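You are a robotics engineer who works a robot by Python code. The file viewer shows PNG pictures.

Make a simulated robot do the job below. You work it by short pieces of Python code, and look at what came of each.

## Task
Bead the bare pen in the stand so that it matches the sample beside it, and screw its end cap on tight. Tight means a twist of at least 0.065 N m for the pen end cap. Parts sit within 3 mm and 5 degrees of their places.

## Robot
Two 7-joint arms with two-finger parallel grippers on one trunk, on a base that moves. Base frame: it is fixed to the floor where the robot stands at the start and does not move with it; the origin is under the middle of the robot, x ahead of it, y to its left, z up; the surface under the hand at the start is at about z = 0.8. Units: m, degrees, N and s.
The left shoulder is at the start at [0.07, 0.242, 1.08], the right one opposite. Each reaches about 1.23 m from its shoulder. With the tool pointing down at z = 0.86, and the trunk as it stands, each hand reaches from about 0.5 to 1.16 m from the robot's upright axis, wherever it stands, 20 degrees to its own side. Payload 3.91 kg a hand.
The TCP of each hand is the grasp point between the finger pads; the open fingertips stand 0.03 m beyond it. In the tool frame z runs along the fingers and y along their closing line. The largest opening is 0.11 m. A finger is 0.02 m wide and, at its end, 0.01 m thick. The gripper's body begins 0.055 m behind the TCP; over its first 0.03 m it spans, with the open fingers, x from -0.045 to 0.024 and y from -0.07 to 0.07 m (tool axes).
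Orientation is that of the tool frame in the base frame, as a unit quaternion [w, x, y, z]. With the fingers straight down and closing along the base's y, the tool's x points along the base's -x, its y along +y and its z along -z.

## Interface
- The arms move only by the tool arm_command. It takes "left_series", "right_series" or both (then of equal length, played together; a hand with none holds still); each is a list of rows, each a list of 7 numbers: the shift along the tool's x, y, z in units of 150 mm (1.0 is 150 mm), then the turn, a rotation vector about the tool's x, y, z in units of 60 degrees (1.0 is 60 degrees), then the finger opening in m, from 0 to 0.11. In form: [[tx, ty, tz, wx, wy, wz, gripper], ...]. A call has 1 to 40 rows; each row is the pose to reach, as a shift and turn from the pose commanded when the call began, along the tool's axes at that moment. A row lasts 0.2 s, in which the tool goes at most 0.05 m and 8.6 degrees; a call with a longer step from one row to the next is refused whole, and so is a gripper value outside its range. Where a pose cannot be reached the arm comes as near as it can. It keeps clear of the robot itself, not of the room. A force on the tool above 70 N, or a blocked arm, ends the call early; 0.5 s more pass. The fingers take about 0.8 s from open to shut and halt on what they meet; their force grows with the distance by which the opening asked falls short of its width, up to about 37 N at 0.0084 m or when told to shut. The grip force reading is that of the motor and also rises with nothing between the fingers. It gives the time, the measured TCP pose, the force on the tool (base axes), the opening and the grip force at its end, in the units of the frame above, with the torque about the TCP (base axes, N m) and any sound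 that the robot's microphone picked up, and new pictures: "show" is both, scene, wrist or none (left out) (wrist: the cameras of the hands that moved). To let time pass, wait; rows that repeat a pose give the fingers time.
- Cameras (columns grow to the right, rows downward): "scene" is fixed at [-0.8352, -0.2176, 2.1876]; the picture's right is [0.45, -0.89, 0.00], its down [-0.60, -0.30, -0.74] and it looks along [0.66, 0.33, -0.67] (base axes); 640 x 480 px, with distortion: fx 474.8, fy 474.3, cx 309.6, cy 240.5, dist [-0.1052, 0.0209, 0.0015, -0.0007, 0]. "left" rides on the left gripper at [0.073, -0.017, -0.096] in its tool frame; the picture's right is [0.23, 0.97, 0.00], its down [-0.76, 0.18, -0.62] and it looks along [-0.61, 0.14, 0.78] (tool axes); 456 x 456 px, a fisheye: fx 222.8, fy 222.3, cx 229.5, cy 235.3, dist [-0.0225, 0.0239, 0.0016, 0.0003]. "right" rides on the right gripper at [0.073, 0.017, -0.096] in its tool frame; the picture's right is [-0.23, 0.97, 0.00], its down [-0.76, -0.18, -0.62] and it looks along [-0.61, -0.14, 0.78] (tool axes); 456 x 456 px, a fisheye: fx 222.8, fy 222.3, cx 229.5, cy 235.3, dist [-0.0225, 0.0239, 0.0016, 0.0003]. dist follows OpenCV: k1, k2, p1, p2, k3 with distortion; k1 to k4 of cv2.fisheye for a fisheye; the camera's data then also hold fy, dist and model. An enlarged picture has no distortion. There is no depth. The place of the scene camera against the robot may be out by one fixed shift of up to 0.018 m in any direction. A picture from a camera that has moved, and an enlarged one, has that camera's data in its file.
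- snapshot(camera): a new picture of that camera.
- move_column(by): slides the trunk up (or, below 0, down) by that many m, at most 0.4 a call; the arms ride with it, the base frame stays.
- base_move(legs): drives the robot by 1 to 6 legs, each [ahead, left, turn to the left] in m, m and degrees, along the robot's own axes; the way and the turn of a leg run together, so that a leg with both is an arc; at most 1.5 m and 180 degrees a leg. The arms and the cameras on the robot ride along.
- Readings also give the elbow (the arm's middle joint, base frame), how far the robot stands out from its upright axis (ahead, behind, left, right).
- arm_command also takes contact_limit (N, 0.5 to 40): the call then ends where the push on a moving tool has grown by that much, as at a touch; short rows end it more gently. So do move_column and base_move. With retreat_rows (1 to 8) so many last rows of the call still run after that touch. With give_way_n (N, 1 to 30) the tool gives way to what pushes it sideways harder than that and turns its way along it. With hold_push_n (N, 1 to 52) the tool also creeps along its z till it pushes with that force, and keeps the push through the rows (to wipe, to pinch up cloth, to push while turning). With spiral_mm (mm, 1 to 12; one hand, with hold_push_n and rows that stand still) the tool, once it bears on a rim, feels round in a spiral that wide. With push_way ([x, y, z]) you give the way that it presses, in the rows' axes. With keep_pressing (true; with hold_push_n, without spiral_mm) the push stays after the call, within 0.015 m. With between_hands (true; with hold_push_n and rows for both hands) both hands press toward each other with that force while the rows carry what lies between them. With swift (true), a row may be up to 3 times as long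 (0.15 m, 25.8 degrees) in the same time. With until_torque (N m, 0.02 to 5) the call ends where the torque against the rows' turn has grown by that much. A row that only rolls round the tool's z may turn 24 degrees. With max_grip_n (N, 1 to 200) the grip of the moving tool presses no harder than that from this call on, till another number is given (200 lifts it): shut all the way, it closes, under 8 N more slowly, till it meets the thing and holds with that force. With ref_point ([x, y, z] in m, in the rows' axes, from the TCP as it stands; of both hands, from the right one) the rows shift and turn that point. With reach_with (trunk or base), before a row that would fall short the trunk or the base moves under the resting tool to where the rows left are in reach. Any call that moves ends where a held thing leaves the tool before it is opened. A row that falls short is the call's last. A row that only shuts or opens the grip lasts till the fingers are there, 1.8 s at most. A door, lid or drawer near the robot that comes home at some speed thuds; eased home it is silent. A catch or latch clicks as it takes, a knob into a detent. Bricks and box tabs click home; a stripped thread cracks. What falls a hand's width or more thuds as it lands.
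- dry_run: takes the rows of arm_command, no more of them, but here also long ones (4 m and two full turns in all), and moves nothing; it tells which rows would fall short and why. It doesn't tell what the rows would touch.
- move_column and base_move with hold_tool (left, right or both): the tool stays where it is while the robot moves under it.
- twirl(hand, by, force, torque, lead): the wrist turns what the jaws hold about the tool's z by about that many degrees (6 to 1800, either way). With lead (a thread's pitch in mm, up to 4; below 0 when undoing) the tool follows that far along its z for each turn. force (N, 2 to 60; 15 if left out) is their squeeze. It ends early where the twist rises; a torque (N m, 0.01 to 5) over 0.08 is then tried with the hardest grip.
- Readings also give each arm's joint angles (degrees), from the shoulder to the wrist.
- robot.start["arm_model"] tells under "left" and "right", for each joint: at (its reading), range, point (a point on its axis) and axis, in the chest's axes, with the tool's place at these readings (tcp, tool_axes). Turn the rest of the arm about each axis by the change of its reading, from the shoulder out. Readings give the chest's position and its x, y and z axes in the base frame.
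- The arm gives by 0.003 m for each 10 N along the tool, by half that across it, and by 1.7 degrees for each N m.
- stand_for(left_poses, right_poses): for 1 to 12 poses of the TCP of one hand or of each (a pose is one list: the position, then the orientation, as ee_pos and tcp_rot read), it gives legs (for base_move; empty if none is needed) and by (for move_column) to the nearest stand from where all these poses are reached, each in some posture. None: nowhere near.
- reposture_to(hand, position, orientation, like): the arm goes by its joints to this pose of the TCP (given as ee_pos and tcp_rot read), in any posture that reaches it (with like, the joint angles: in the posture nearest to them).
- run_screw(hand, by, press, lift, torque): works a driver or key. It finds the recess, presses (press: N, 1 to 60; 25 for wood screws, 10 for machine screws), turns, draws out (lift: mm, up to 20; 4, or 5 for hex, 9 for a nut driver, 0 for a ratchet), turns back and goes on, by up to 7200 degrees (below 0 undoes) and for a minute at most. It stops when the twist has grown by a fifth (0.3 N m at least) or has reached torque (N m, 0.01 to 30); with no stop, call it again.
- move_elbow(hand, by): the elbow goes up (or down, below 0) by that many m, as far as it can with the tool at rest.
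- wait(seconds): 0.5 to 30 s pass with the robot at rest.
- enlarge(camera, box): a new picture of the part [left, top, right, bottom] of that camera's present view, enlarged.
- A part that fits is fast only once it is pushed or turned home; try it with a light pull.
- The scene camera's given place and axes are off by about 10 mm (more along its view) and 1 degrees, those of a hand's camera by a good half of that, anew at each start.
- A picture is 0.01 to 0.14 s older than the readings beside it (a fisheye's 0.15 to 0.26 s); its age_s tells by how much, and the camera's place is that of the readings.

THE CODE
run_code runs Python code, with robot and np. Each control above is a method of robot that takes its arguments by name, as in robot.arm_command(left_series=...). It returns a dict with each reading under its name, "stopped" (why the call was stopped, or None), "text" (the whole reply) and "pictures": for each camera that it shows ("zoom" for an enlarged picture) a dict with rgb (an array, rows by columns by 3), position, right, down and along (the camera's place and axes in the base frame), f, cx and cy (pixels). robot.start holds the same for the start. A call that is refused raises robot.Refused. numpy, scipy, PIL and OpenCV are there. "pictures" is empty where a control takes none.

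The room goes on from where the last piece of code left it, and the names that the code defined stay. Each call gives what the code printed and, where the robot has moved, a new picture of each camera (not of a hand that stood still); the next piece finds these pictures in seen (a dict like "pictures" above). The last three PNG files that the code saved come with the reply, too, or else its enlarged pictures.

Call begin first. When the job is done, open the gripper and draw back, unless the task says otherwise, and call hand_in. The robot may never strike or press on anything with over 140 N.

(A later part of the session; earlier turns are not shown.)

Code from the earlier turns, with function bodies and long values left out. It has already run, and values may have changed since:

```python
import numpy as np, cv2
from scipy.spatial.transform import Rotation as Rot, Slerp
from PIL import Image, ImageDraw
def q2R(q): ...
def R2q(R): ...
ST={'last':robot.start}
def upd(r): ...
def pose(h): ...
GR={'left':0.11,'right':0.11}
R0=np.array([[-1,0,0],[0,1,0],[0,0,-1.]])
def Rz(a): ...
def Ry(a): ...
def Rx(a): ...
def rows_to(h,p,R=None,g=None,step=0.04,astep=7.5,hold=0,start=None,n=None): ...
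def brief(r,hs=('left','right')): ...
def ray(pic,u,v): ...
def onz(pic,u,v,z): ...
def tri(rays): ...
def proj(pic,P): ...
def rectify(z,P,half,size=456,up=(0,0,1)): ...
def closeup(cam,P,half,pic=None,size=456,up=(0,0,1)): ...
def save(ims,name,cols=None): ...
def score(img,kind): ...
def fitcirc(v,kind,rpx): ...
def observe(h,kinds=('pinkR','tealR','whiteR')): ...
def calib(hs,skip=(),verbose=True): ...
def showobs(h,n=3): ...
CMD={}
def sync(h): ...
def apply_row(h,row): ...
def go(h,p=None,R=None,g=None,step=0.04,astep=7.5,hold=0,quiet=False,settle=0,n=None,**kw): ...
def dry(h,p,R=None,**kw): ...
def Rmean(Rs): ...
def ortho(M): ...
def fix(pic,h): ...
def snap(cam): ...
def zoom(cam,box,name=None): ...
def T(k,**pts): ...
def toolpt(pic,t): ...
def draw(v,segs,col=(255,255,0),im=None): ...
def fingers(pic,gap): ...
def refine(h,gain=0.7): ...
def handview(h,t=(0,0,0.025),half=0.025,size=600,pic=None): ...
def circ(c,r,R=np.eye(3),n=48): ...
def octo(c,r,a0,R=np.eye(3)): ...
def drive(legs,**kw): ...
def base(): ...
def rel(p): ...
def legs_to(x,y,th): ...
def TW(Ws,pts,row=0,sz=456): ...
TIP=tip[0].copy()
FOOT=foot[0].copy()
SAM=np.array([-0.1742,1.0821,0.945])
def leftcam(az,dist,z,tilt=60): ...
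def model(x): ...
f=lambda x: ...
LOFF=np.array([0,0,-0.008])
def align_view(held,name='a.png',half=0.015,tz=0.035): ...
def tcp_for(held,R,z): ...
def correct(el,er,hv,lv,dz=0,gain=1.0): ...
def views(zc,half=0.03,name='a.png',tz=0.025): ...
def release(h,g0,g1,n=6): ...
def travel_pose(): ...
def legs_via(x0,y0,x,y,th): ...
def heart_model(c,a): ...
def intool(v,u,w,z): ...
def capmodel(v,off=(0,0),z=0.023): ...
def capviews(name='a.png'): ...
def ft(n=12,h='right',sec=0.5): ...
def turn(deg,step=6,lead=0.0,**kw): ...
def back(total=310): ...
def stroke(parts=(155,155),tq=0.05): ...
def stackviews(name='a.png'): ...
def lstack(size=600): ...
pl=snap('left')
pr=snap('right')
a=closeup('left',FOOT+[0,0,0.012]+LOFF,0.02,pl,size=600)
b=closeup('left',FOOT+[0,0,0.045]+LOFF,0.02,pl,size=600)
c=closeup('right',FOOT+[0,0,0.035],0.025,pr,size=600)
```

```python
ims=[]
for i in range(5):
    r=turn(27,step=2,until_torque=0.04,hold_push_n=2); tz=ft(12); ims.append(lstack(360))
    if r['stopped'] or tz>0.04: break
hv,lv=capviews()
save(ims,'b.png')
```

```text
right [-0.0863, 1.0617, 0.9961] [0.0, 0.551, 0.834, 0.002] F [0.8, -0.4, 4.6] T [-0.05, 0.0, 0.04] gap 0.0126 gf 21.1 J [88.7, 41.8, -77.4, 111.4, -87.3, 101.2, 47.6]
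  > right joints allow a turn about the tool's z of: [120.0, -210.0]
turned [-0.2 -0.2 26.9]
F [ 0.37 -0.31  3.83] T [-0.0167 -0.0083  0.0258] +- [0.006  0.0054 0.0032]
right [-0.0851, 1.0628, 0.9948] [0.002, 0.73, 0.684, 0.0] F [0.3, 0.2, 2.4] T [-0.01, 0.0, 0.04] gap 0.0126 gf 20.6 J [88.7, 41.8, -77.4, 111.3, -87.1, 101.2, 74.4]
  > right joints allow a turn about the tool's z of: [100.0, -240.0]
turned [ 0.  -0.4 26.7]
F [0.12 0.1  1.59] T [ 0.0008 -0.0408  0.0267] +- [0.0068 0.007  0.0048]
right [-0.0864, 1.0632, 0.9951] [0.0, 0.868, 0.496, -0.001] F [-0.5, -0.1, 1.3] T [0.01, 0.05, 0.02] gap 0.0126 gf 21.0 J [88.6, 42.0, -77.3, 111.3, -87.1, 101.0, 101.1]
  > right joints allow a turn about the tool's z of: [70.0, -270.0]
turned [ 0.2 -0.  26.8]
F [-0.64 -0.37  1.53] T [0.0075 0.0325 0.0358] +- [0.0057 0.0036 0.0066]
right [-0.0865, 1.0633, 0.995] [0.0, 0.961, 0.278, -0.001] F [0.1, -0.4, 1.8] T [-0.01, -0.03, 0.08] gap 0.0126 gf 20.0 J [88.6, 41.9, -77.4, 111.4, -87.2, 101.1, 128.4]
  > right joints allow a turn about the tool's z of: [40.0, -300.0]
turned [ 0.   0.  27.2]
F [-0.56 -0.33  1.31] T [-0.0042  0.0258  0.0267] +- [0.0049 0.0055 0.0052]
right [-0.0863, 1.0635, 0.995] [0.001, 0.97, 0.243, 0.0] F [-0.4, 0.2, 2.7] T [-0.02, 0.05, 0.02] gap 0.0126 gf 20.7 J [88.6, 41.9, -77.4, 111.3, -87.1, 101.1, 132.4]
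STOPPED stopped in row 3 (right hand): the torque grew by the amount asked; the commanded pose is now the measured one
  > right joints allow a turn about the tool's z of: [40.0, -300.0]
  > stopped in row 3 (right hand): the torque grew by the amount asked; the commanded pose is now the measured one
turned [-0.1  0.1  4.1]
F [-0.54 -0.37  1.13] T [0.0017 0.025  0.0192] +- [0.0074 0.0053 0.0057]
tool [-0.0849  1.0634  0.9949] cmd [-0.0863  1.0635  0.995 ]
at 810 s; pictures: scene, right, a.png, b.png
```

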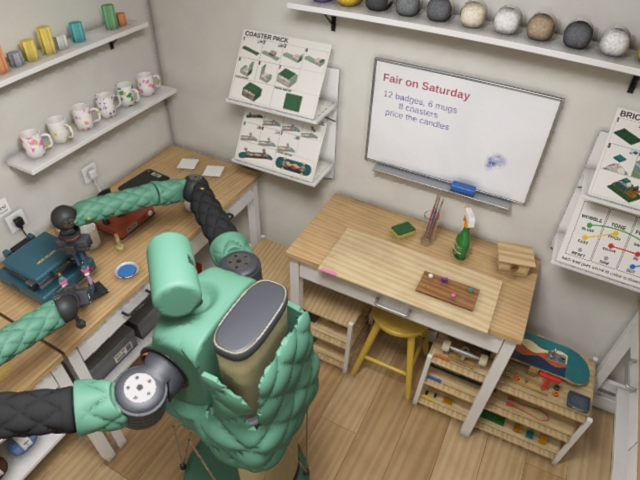

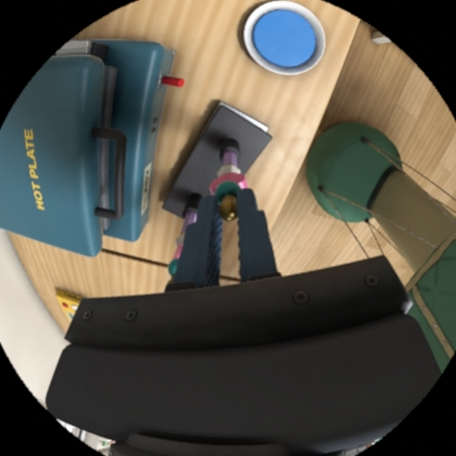

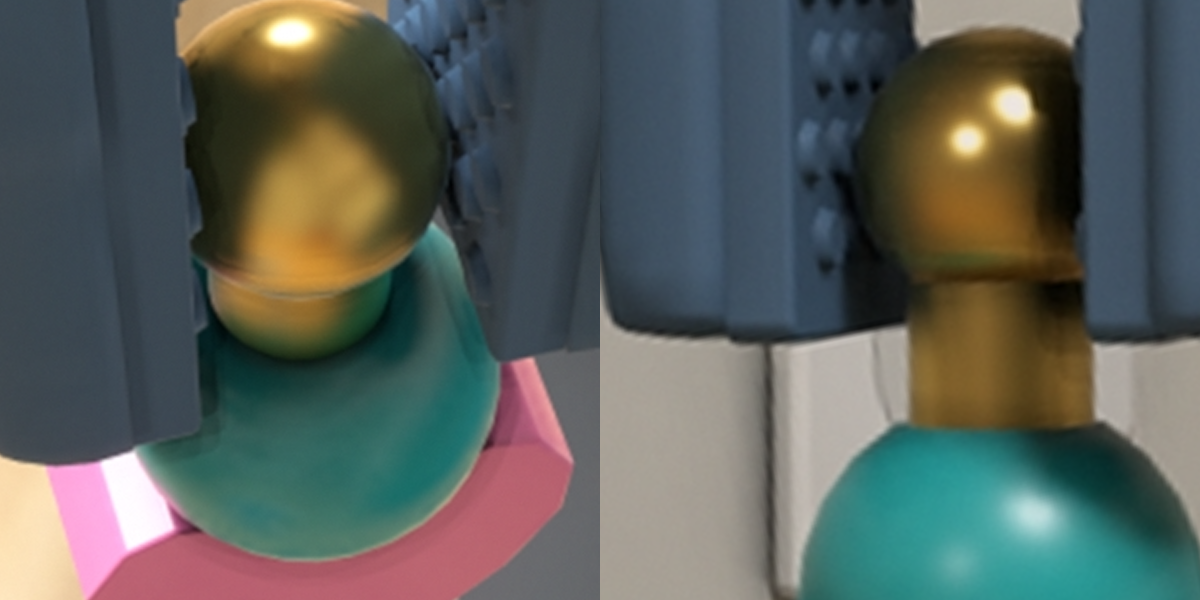

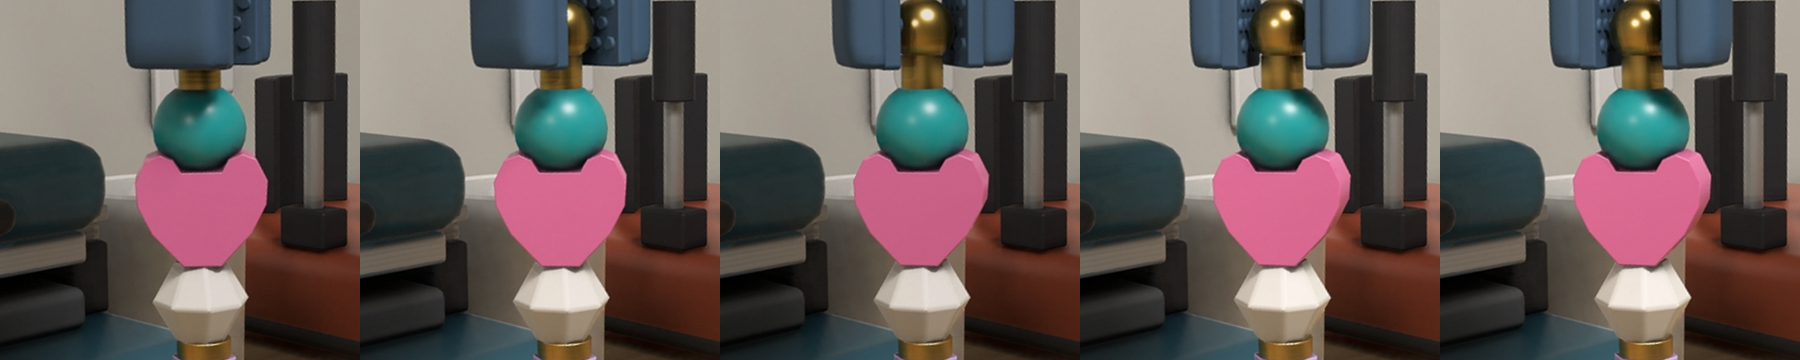

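```python
release('right',0.013,0.024,n=4)
turn(-135,step=12); turn(-135,step=12); upd(robot.wait(seconds=0.6))
hv,lv=capviews('c.png')
T0=ft(20)
go('right',g=0.016,hold=1,quiet=True)
go('right',g=0.0,hold=3,max_grip_n=20,settle=0.5)
ims=[]
for i in range(5):
    r=turn(25,step=2,until_torque=0.06,hold_push_n=2); tz=ft(14); ims.append(lstack(360))
    if r['stopped'] or tz>0.05: break
hv,lv=capviews()
save(ims,'b.png')
```

```text
right [-0.0864, 1.0633, 0.9947] [0.0, 0.97, 0.243, 0.0] F [0.3, -0.5, 0.1] T [0.04, 0.02, 0.01] gap 0.0236 gf 0.0 J [88.6, 41.9, -77.3, 111.3, -87.1, 101.1, 132.5]
  > right joints allow a turn about the tool's z of: [40.0, -300.0]
right [-0.0859, 1.0637, 0.9952] [0.0, 0.146, 0.989, -0.001] F [-0.4, -0.3, -0.1] T [0.01, 0.02, -0.01] gap 0.0236 gf 0.2 J [87.7, 41.7, -75.7, 111.2, -87.4, 102.3, -2.6]
  > right joints allow a turn about the tool's z of: [170.0, -160.0]
turned [   0.    -0.1 -135.1]
right [-0.0853, 1.0636, 0.9942] [0.002, 0.859, -0.512, 0.0] F [-0.6, -0.2, -0.1] T [0.03, 0.02, -0.01] gap 0.0236 gf 0.1 J [88.1, 42.0, -77.1, 111.3, -87.4, 101.1, -137.9]
  > right joints allow a turn about the tool's z of: [310.0, -30.0]
turned [  -0.     0.2 -135.2]
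tool [-0.0853  1.0622  0.9945] cmd [-0.0853  1.0636  0.9942]
F [-0.07 -0.09  0.18] T [ 0.0005 -0.0035 -0.001 ] +- [0.0052 0.0049 0.0045]
right [-0.0854, 1.0622, 0.9944] [-0.002, 0.859, -0.512, -0.001] F [0.5, 0.9, 1.5] T [0.04, -0.06, -0.01] gap 0.0125 gf 18.9 J [88.1, 42.0, -77.1, 111.5, -87.6, 101.1, -137.8]
  > right joints allow a turn about the tool's z of: [310.0, -30.0]
right [-0.0849, 1.0624, 0.9943] [0.001, 0.751, -0.661, -0.002] F [0.2, -0.8, 1.8] T [0.02, 0.03, 0.02] gap 0.0125 gf 19.6 J [88.0, 42.0, -76.9, 111.4, -87.5, 101.0, -116.8]
STOPPED stopped in row 12 (right hand): the torque grew by the amount asked; the commanded pose is now the measured one
  > right joints allow a turn about the tool's z of: [290.0, -50.0]
  > stopped in row 12 (right hand): the torque grew by the amount asked; the commanded pose is now the measured one
turned [-0.3  0.1 21.1]
F [-0.63 -0.55  1.49] T [-0.0143  0.0379  0.03  ] +- [0.0033 0.0049 0.0044]
tool [-0.084   1.0619  0.9949] cmd [-0.0849  1.0624  0.9943]
at 844 s; pictures: scene, right, c.png, a.png, b.png
```

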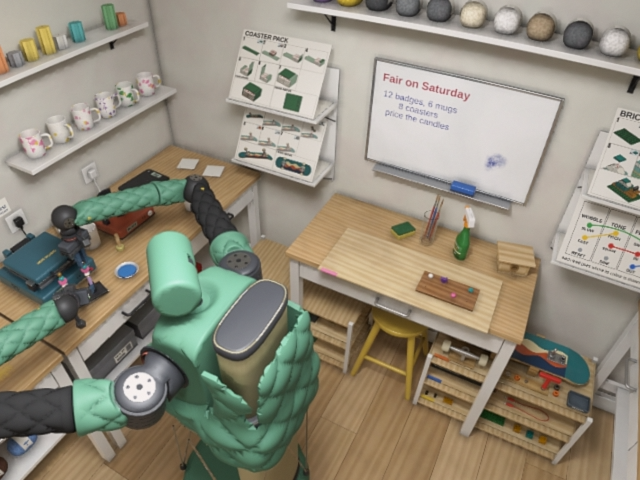

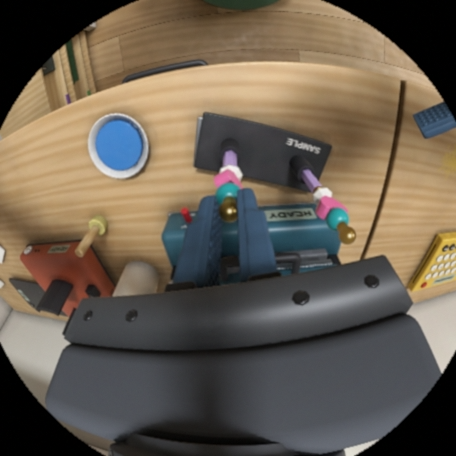

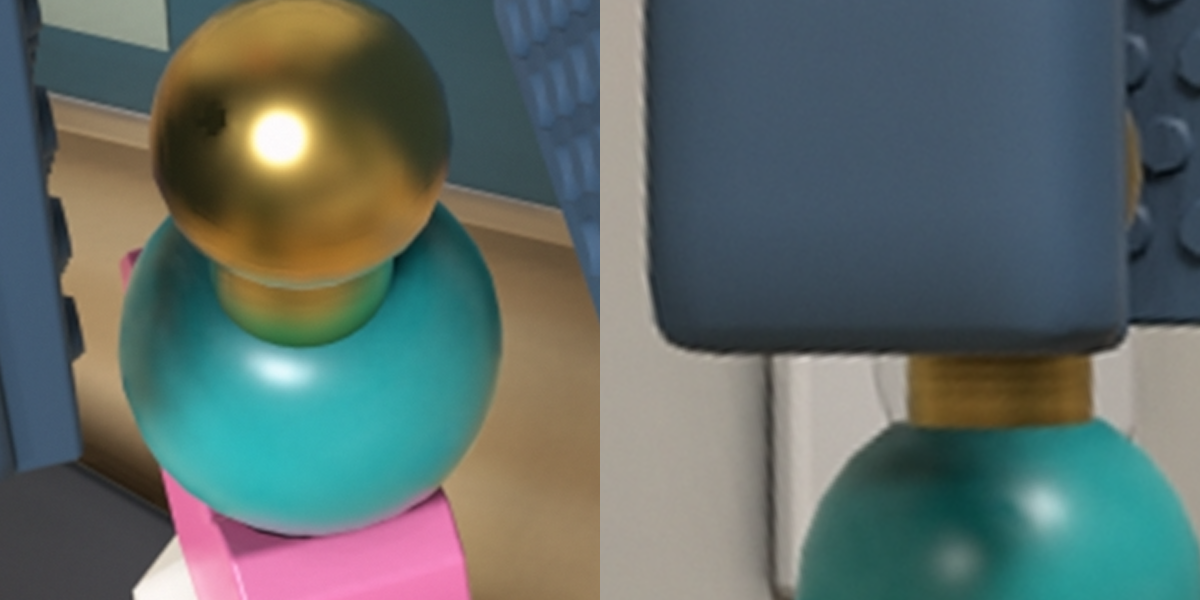

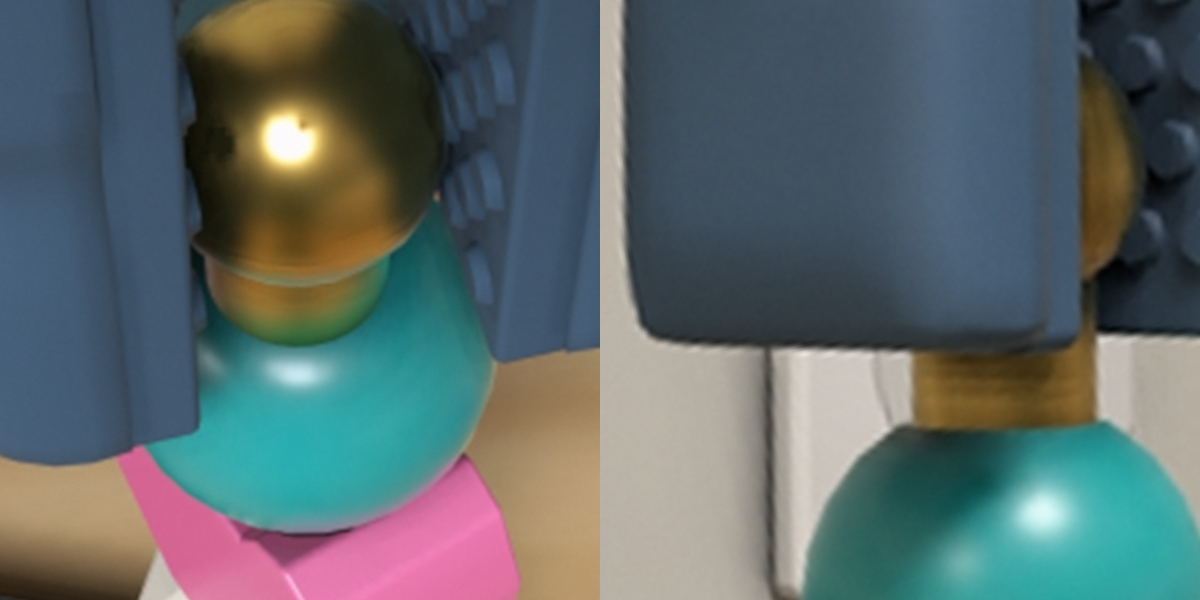

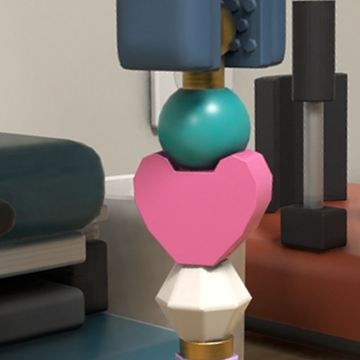

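```python
LOG=[]
def tstep(deg,tq=0.09,n=12,step=2,**kw):
    k=int(np.ceil(abs(deg)/step)); rows=[[0,0,0,0,0,deg*i/k/60,GR['right']] for i in range(1,k+1)]
    R_a=pose('right')[1]
    r=upd(robot.arm_command(right_series=rows,until_torque=tq,**kw)); sync('right')
    a=Rot.from_matrix(R_a.T@pose('right')[1]).as_rotvec(degrees=True)[2]
    tz=[r['right_ft_torque'][2]]; F=[]
    for i in range(n):
        w=upd(robot.wait(seconds=0.5)); tz.append(w['right_ft_torque'][2]); F.append(w['right_ft_force'])
    extra=[l for l in r['text'].split('\n') if not l.startswith(('clock','left_','right_','trunk travel','robot x','stands out','chest','right joints'))]
    print('turned %.1f J7 %.0f'%(a,r['right_joint angles'][6]),'Tz mean %.3f'%np.mean(tz),tz,'F',np.mean(F,0).round(1),extra)
    LOG.append((a,tz)); return r,np.mean(tz)
for i in range(8):
    r,tz=tstep(10,hold_push_n=2)
    if r['stopped'] or tz>0.06: break
print(np.mean([l[1] for l in LOG],0).round(3))
hv,lv=capviews()
save([lstack()],'b.png')
```

```text
turned 9.9 J7 -107 Tz mean 0.036 [0.0, 0.1, 0.03, 0.01, 0.03, 0.03, 0.01, 0.03, 0.05, 0.07, 0.04, 0.01, 0.06] F [-0.4 -0.   1.6] []
turned 9.6 J7 -97 Tz mean 0.035 [0.05, 0.05, 0.06, 0.04, 0.05, 0.03, 0.06, 0.02, 0.01, 0.01, 0.02, 0.04, 0.01] F [-0.7 -0.3  1.4] []
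turned 10.1 J7 -87 Tz mean 0.043 [0.1, 0.03, 0.05, 0.02, 0.05, 0.04, 0.05, 0.04, 0.05, 0.01, 0.03, 0.05, 0.04] F [-0.6 -0.2  1.7] []
turned 10.0 J7 -77 Tz mean 0.032 [0.07, 0.04, 0.04, 0.05, 0.05, -0.01, 0.01, 0.03, 0.02, 0.05, 0.0, 0.05, 0.02] F [-0.7 -0.1  1.3] []
turned 9.7 J7 -67 Tz mean 0.035 [0.0, 0.07, 0.04, 0.02, 0.06, 0.04, 0.03, 0.03, 0.03, 0.05, 0.0, 0.05, 0.04] F [-0.1 -0.2  3.7] []
turned 10.0 J7 -57 Tz mean 0.043 [0.1, 0.03, 0.05, 0.03, 0.02, 0.08, 0.02, 0.03, 0.0, 0.06, 0.03, 0.06, 0.05] F [-0.6 -0.2  1.5] []
turned 9.7 J7 -47 Tz mean 0.041 [0.08, 0.04, 0.05, 0.02, 0.03, 0.03, 0.04, 0.04, 0.04, 0.03, 0.08, 0.02, 0.03] F [ 0.4 -0.1  1.6] []
turned 10.2 J7 -37 Tz mean 0.047 [0.07, 0.04, 0.07, 0.07, 0.02, 0.03, 0.04, 0.06, 0.05, 0.03, 0.05, 0.04, 0.04] F [-0.2 -0.1  3.6] []
[0.059 0.05  0.049 0.032 0.039 0.034 0.032 0.035 0.031 0.039 0.031 0.04  0.036]
tool [-0.0855  1.0628  0.9938] cmd [-0.0858  1.0626  0.9942]
at 908 s; pictures: scene, right, a.png, b.png
```

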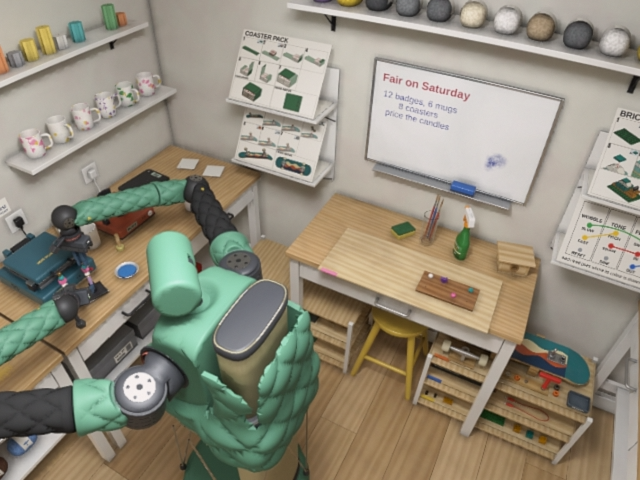

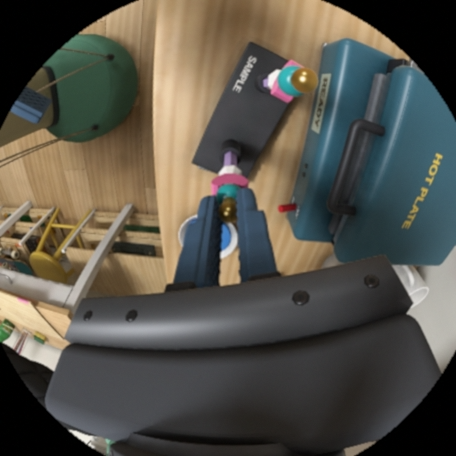

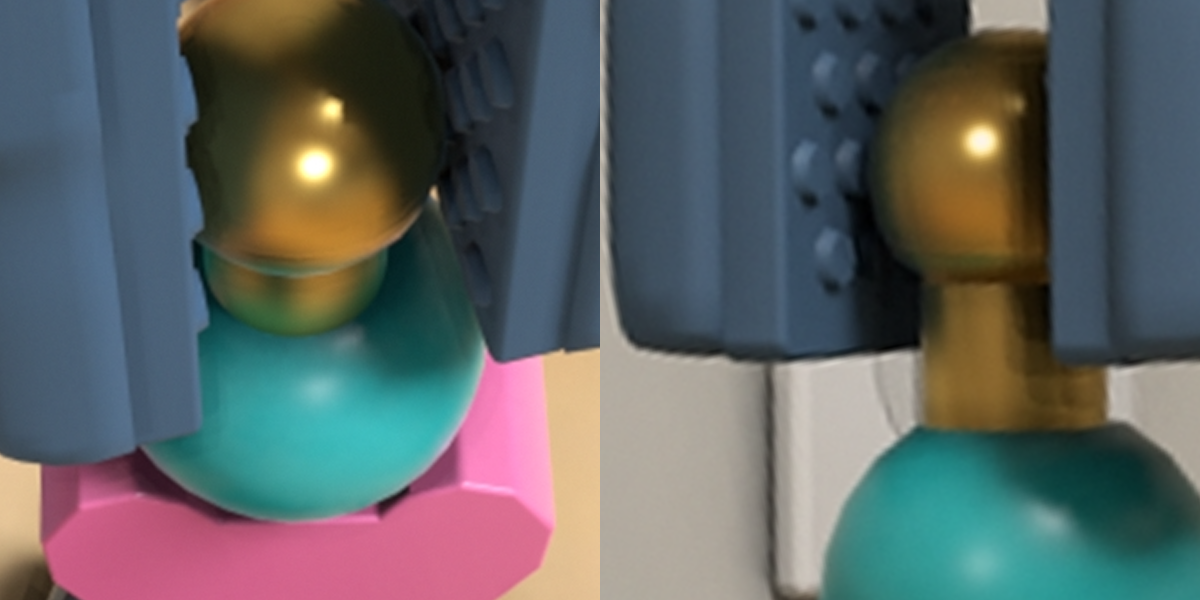

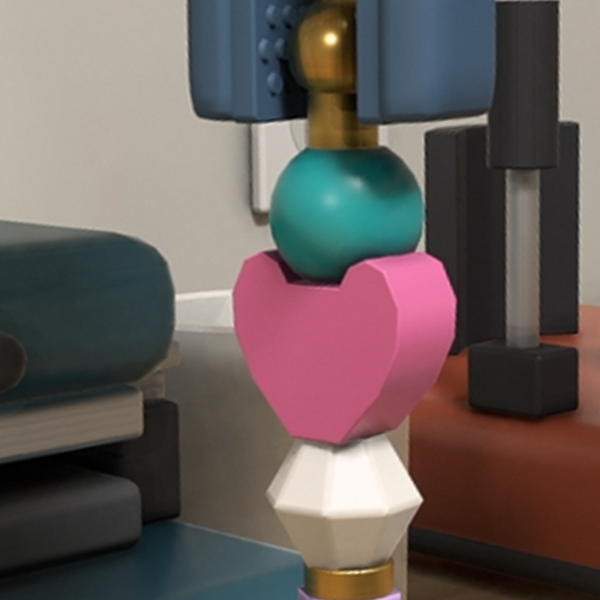

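```python
r=upd(robot.arm_command(right_series=[[0,0,0,0,0,0,0.0]]*4,max_grip_n=32)); brief(r,('right',))
LOG=[]
for i in range(8):
    r,tz=tstep(10,tq=0.08,hold_push_n=2)
    if r['stopped'] or tz>0.07: break
print(np.mean([l[1] for l in LOG],0).round(3))
hv,lv=capviews()
save([lstack()],'b.png')
```

```text
right [-0.0857, 1.0627, 0.9942] [-0.003, -0.151, 0.989, 0.0] F [-0.8, 0.6, 1.5] T [0.01, 0.04, 0.01] gap 0.0118 gf 37.6 J [87.7, 42.1, -76.6, 111.5, -87.6, 101.1, -37.0]
  > right joints allow a turn about the tool's z of: [210.0, -130.0]
turned 10.0 J7 -27 Tz mean 0.038 [0.06, 0.06, 0.03, 0.03, 0.06, 0.05, 0.05, 0.05, 0.05, 0.01, 0.01, 0.02, 0.02] F [-0.4 -0.4  1.6] []
turned 9.7 J7 -17 Tz mean 0.048 [0.1, 0.08, 0.08, 0.01, 0.03, 0.03, 0.02, 0.05, 0.02, 0.06, 0.07, 0.01, 0.07] F [-0.7 -0.3  1.3] []
turned 10.1 J7 -7 Tz mean 0.047 [0.05, 0.11, 0.08, 0.03, 0.06, 0.03, 0.01, 0.03, 0.08, 0.03, 0.07, 0.03, 0.0] F [ 0.4 -0.1  1.6] []
turned 9.7 J7 3 Tz mean 0.055 [0.05, 0.09, 0.07, 0.07, 0.05, 0.03, 0.08, 0.05, 0.03, 0.05, 0.05, 0.04, 0.05] F [-0.8 -0.5  1.4] []
turned 9.9 J7 13 Tz mean 0.045 [0.05, 0.09, 0.08, 0.06, 0.02, 0.04, 0.0, 0.03, 0.03, 0.05, 0.03, 0.03, 0.07] F [0.1 0.3 1.4] []
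turned 9.1 J7 22 Tz mean 0.043 [0.03, 0.05, 0.08, 0.02, 0.07, 0.04, 0.02, 0.04, 0.05, 0.02, 0.04, 0.04, 0.06] F [-0.9 -0.4  1.8] ['stopped in row 5 (right hand): the torque grew by the amount asked; the commanded pose is now the measured one']
[0.057 0.08  0.07  0.037 0.048 0.037 0.03  0.042 0.043 0.037 0.045 0.028 0.045]
tool [-0.085   1.0633  0.994 ] cmd [-0.0858  1.0625  0.9941]
at 958 s; pictures: scene, right, a.png, b.png
```

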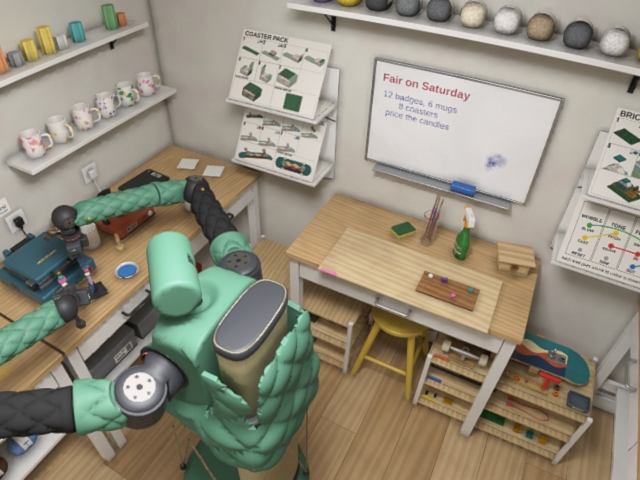

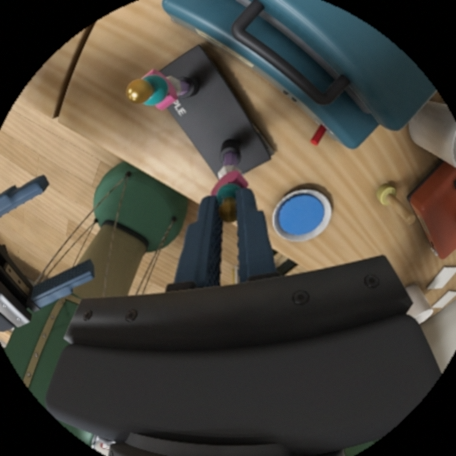

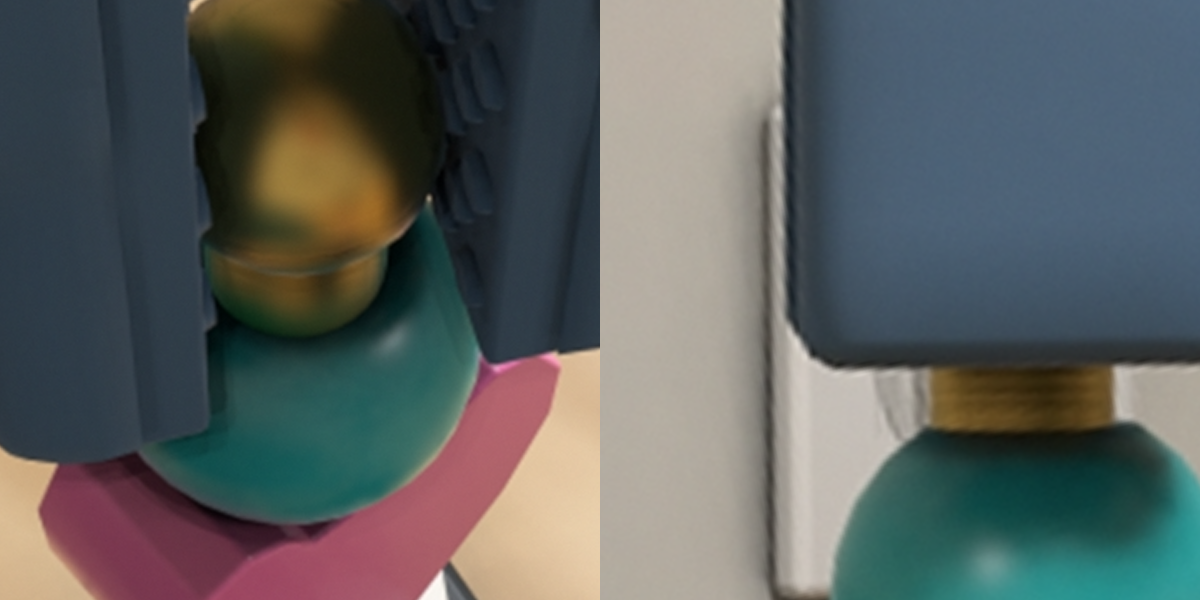

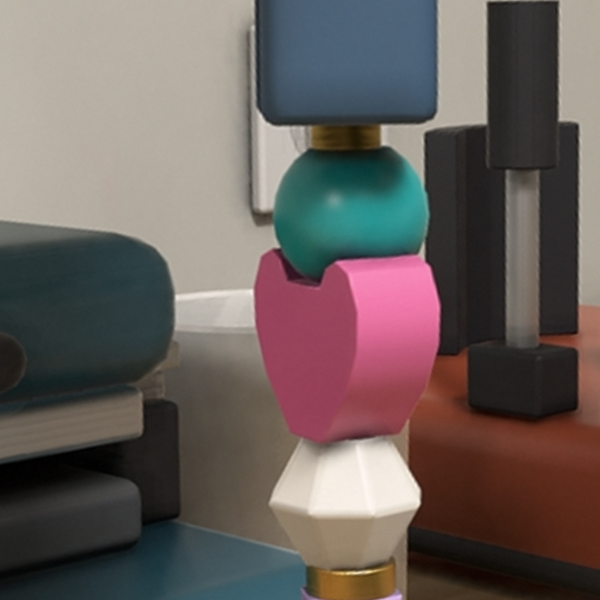

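```python
pr=snap('right'); pl=snap('left')
a=closeup('right',[SAM[0],SAM[1],0.9524],0.03,pr,size=500)
def sph(v,c,r):
    a=np.array(c)-v['position']; a/=np.linalg.norm(a); rt=np.cross(a,[0,0,1.]); rt/=np.linalg.norm(rt); return circ(c,r,np.stack([rt,np.cross(a,rt),a],1))
ia=draw(a,[sph(a,[SAM[0],SAM[1],0.9524],0.01),sph(a,[SAM[0],SAM[1],0.974],0.007)])
b=closeup('left',np.array([-0.125,1.07,0.86]),0.11,pl,size=1000)
d=closeup('left',np.r_[SAM[:2],FOOT[2]+0.032]+LOFF,0.04,pl,size=500)
Image.fromarray(np.hstack([np.vstack([ia,d['rgb']]),b['rgb']])).save('a.png')
zoom('scene',[30,240,137,320],'b.png');
```

```text
at 958 s; pictures: a.png, b.png
```

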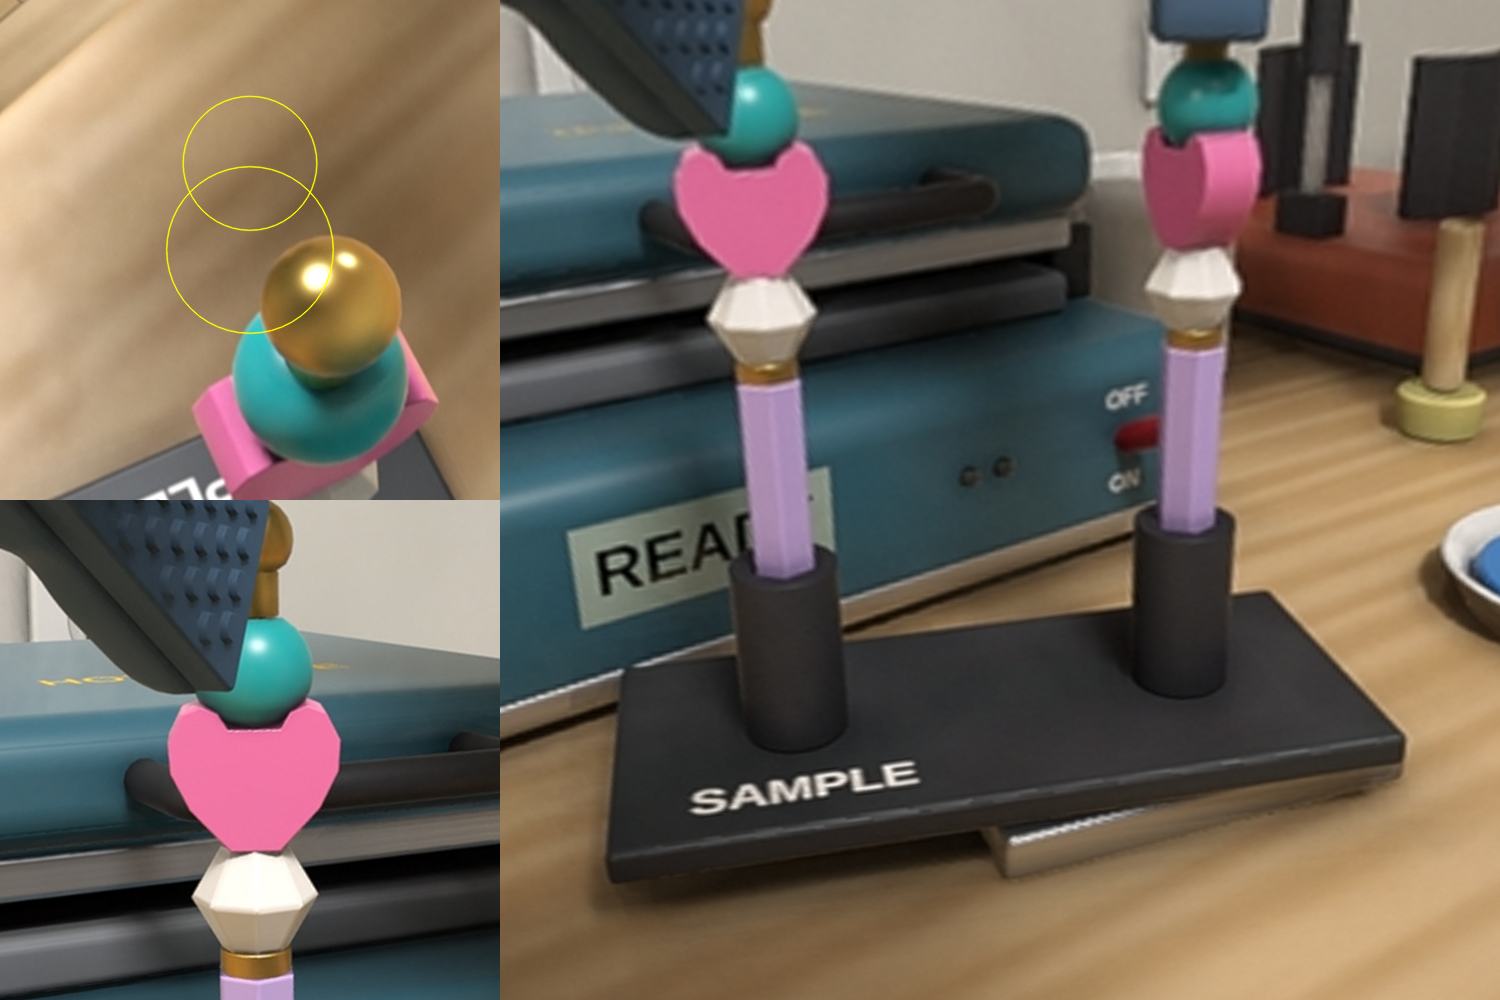

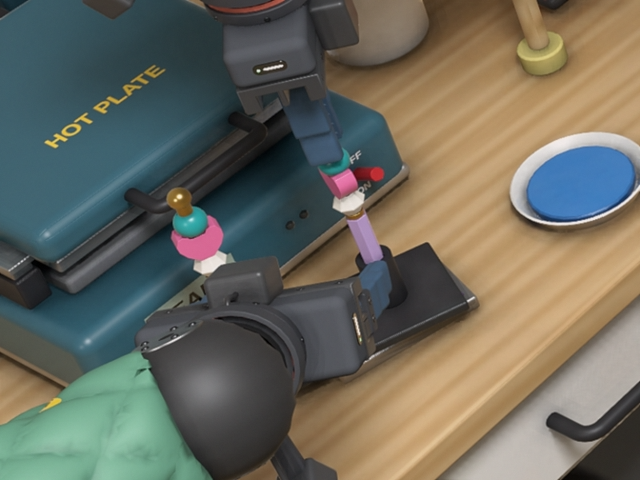

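```python
release('right',0.012,0.03,n=5)
p,R=CMD['right']
go('right',[p[0],p[1],1.05],R,step=0.015,contact_limit=5,quiet=True)
W=[];WS=[]
for yaw,dp in ((0,[0,0,0]),(90,[-0.03,0.0,0.0]),(90,[0.03,-0.04,0.0])):
    go('right',np.array([TIP[0],TIP[1],1.05])+dp,Rz(yaw)@R0,g=0.06,settle=0.8,quiet=True)
    pic=refine('right',0.5)
    W.append(closeup('right',[TIP[0],TIP[1],0.92],0.035,pic,size=600))
    WS.append(closeup('right',[-0.125,1.075,0.835],0.1,pic,size=600,up=(0,1,0)))
save(W+WS,'a.png',3)
print(ST['last']['right_elbow'])
```

```text
right [-0.0856, 1.0623, 0.994] [-0.005, 0.358, 0.934, 0.0] F [0.7, -0.8, -0.5] T [-0.03, 0.01, 0.02] gap 0.0297 gf 0.0 J [87.5, 42.1, -76.4, 111.6, -87.8, 101.1, 22.4]
  > right joints allow a turn about the tool's z of: [150.0, -190.0]
  refine d(mm) [1.7 0.  0.4] deg [ 0.17  0.16 -0.45]
  refine d(mm) [-0.1  0.1 -1.6] deg [ 0.13 -0.29 -0.1 ]
  refine d(mm) [ 1.5 -0.1 -0.2] deg [ 0.15 -0.34 -0.2 ]
[0.3973, 0.8236, 1.148]
at 970 s; pictures: scene, right, a.png
```

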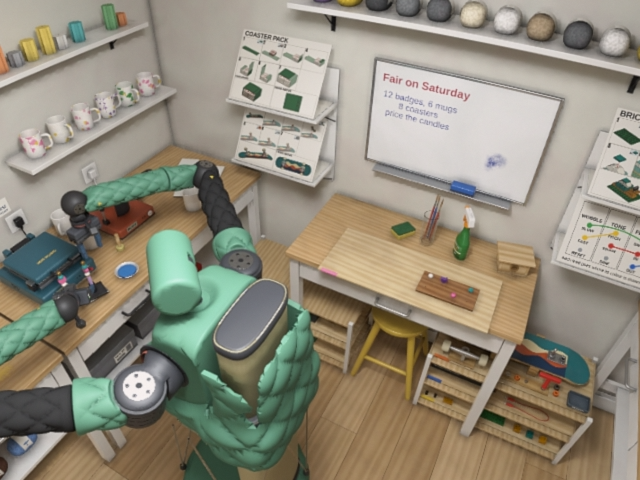

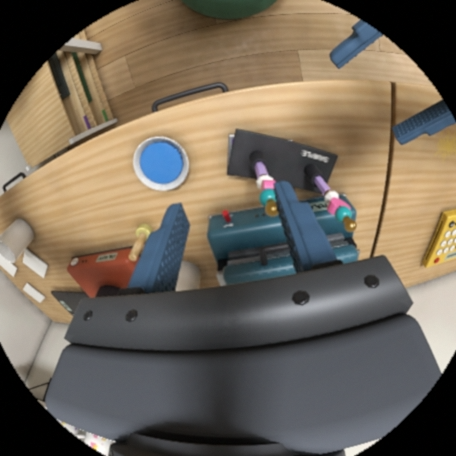

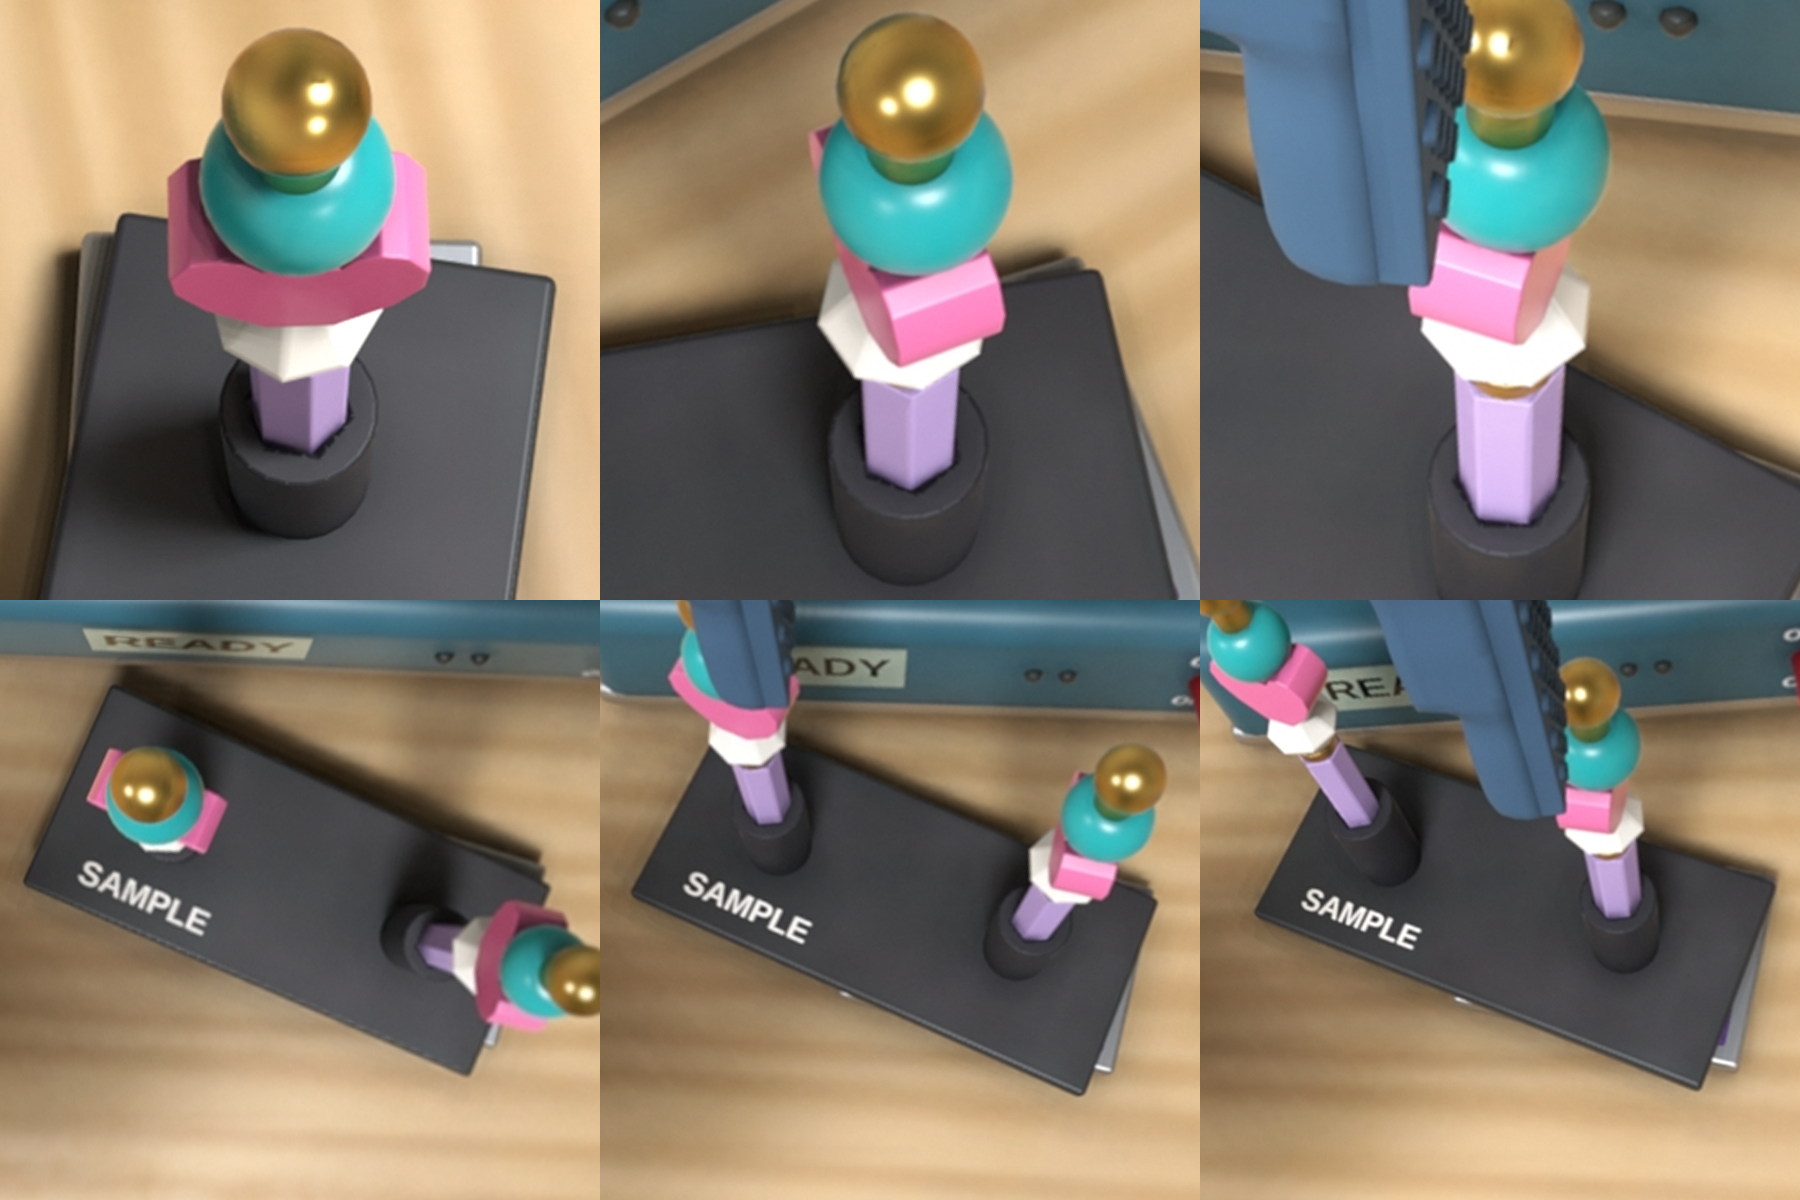

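```python
print('cap',TW(W,{0:(297,102),1:(910,88)},0,600))
print('teal',TW(W,{0:(297,180),1:(915,180),2:(1516,158)},0,600))
st=TW(W,{0:(299,410),1:(909,447),2:(1510,483)},0,600); print('socket top',st)
for n,pts in {'FL':{0:(25,882),1:(632,893),2:(1256,912)},'FR':{0:(469,1073),1:(1085,1093),2:(1700,1087)},'BR':{0:(549,886),1:(1156,903),2:(1774,881)},'plate':{0:(495,1044),1:(1110,1071),2:(1734,1066)}}.items():
    globals()['c_'+n]=TW(WS,pts,1,600); print(n,globals()['c_'+n])
d=c_FL[0]-c_FR[0]; print('axis',np.degrees(np.arctan2(d[1],d[0])))
for i in range(3):
    q=W[i]['position']-TIP; print('az',np.degrees(np.arctan2(q[1],q[0]))%360)
pr=seen['right']; pr=fix(pr,'right')
for uv in [(230,90),(300,82),(380,82),(150,111)]: print(onz(pr,*uv,0.82))
```

```text
cap (array([-0.0848,  1.0618,  0.9742]), array([0.5, 0.5]))
teal (array([-0.0844,  1.0617,  0.9535]), array([0.37, 0.49, 0.18]))
socket top (array([-0.0848,  1.0617,  0.8625]), array([0.24, 0.67, 0.46]))
FL (array([-0.2168,  1.0808,  0.8212]), array([0.09, 0.59, 0.64]))
FR (array([-0.0632,  1.0129,  0.8217]), array([0.17, 0.29, 0.21]))
BR (array([-0.0348,  1.0791,  0.8233]), array([0.29, 1.4 , 1.16]))
plate (array([-0.0515,  1.0212,  0.8123]), array([0.77, 0.56, 0.31]))
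axis 156.13302125430343
az 165.20438760705008
az 235.89430525036022
az 276.3452452951995
[-0.0691  0.9537  0.82  ]
[-0.1683  0.9582  0.82  ]
[-0.3028  0.962   0.82  ]
[0.0503 0.9491 0.82  ]
at 970 s; pictures: none, as the robot has not moved
```

```python
PEN=np.array([-0.0848,1.0617,0.884])
go('right',np.array([PEN[0]+0.03,PEN[1]-0.02,1.05]),Rz(135)@R0,g=0.06,quiet=True)
RG=Rz(238-180)@Ry(-60)@R0
def lp(back): return PEN-RG[:,2]*(0.02+back)
sync('left')
dry('left',lp(0.10),RG); dry('left',lp(0.0),RG)
go('left',lp(0.10),RG,g=0.04,step=0.02,settle=0.5)
print(ST['last']['left_elbow'])
go('left',lp(0.035),RG,step=0.01,contact_limit=4,settle=0.8)
print(ST['last']['left_elbow'])
refine('left',0.6)
def leftviews(name='a.png'):
    pl=snap('left'); pr=snap('right')
    a=handview('left',(0,0,0.025),half=0.035,pic=pl); b=closeup('right',PEN,0.04,pr,size=600)
    save([draw(a,fingers(a,ST['last']['left_finger_gap'])),b],name); print(a['tool'][1].T@(PEN-a['tool'][0])); return a,b
a,b=leftviews()
```

```text
every row is in reach
every row is in reach
left [-0.1411, 0.9725, 0.9436] [0.438, -0.421, 0.756, 0.243] F [-0.3, 0.0, 0.0] T [0.02, -0.01, 0.01] gap 0.0398 gf 0.1 J [97.6, 31.9, -105.5, 135.1, 23.2, -66.4, 91.4]
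  > left joints allow a turn about the tool's z of: [320.0, -170.0]
[-0.7111, 0.8859, 1.1561]
left [-0.1096, 1.0216, 0.9123] [0.438, -0.421, 0.756, 0.243] F [-0.3, 0.4, 0.2] T [0.01, -0.04, 0.0] gap 0.0398 gf 0.1 J [95.1, 28.6, -106.0, 127.5, 21.5, -62.8, 90.5]
  > left joints allow a turn about the tool's z of: [320.0, -170.0]
[-0.6832, 0.9005, 1.1322]
  refine d(mm) [ 0.3 -0.7  0.2] deg [ 0.13 -0.07  0.15]
[0.0001 0.0005 0.0555]
at 979 s; pictures: scene, right, left, a.png
```

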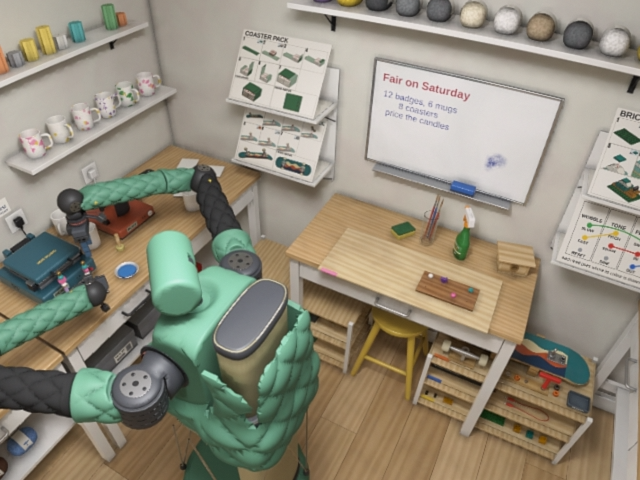

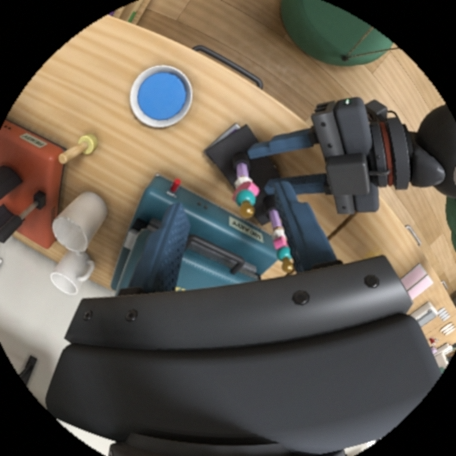

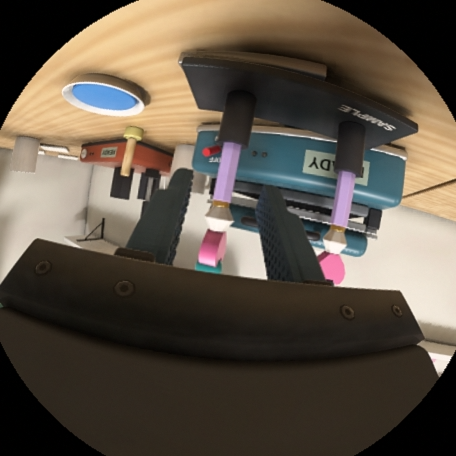

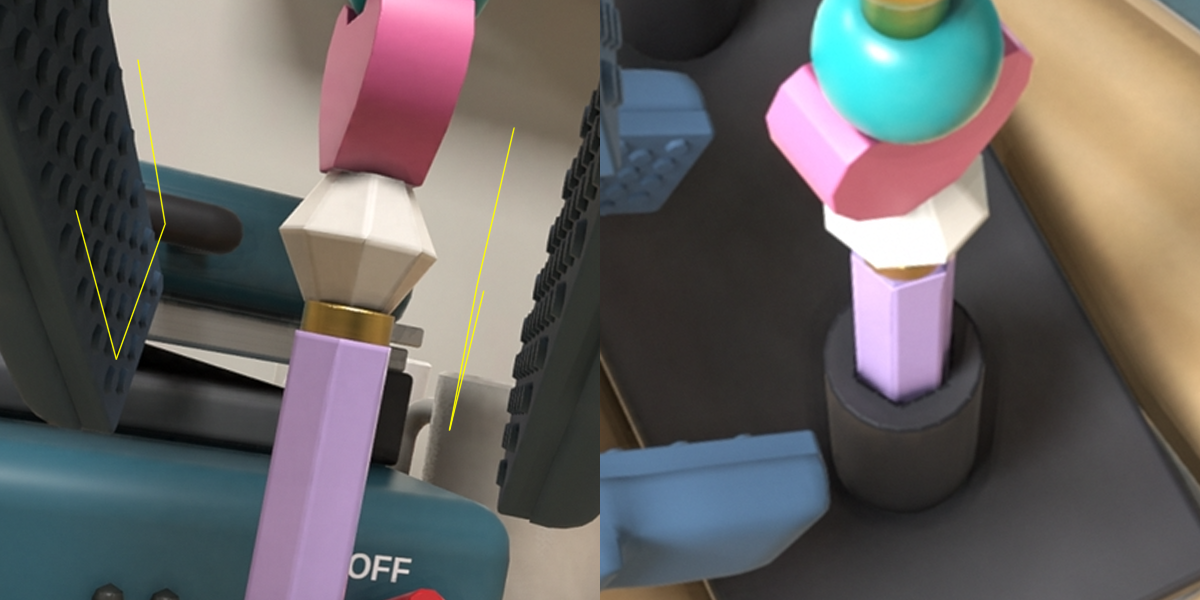

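```python
def leftviews(name='a.png'):
    pl=snap('left'); pr=snap('right')
    a=handview('left',(0.006,0,0.025),half=0.035,pic=pl); b=closeup('right',PEN-[0.01,0.015,0],0.05,pr,size=600)
    g=ST['last']['left_finger_gap']
    save([a,draw(b,fingers(a,g)+[[PEN-[0,0,0.0215],PEN+[0,0,0.09]]])],name); print('pen in left tool',a['tool'][1].T@(PEN-a['tool'][0])); return a,b
go('right',np.array([PEN[0]+0.0,PEN[1]+0.0,1.05]),Rz(135)@R0,g=0.09,hold=3,quiet=True,settle=0.8)
a,b=leftviews()
```

```text
pen in left tool [-0.0003 -0.0007  0.0564]
at 981 s; pictures: scene, right, a.png
```

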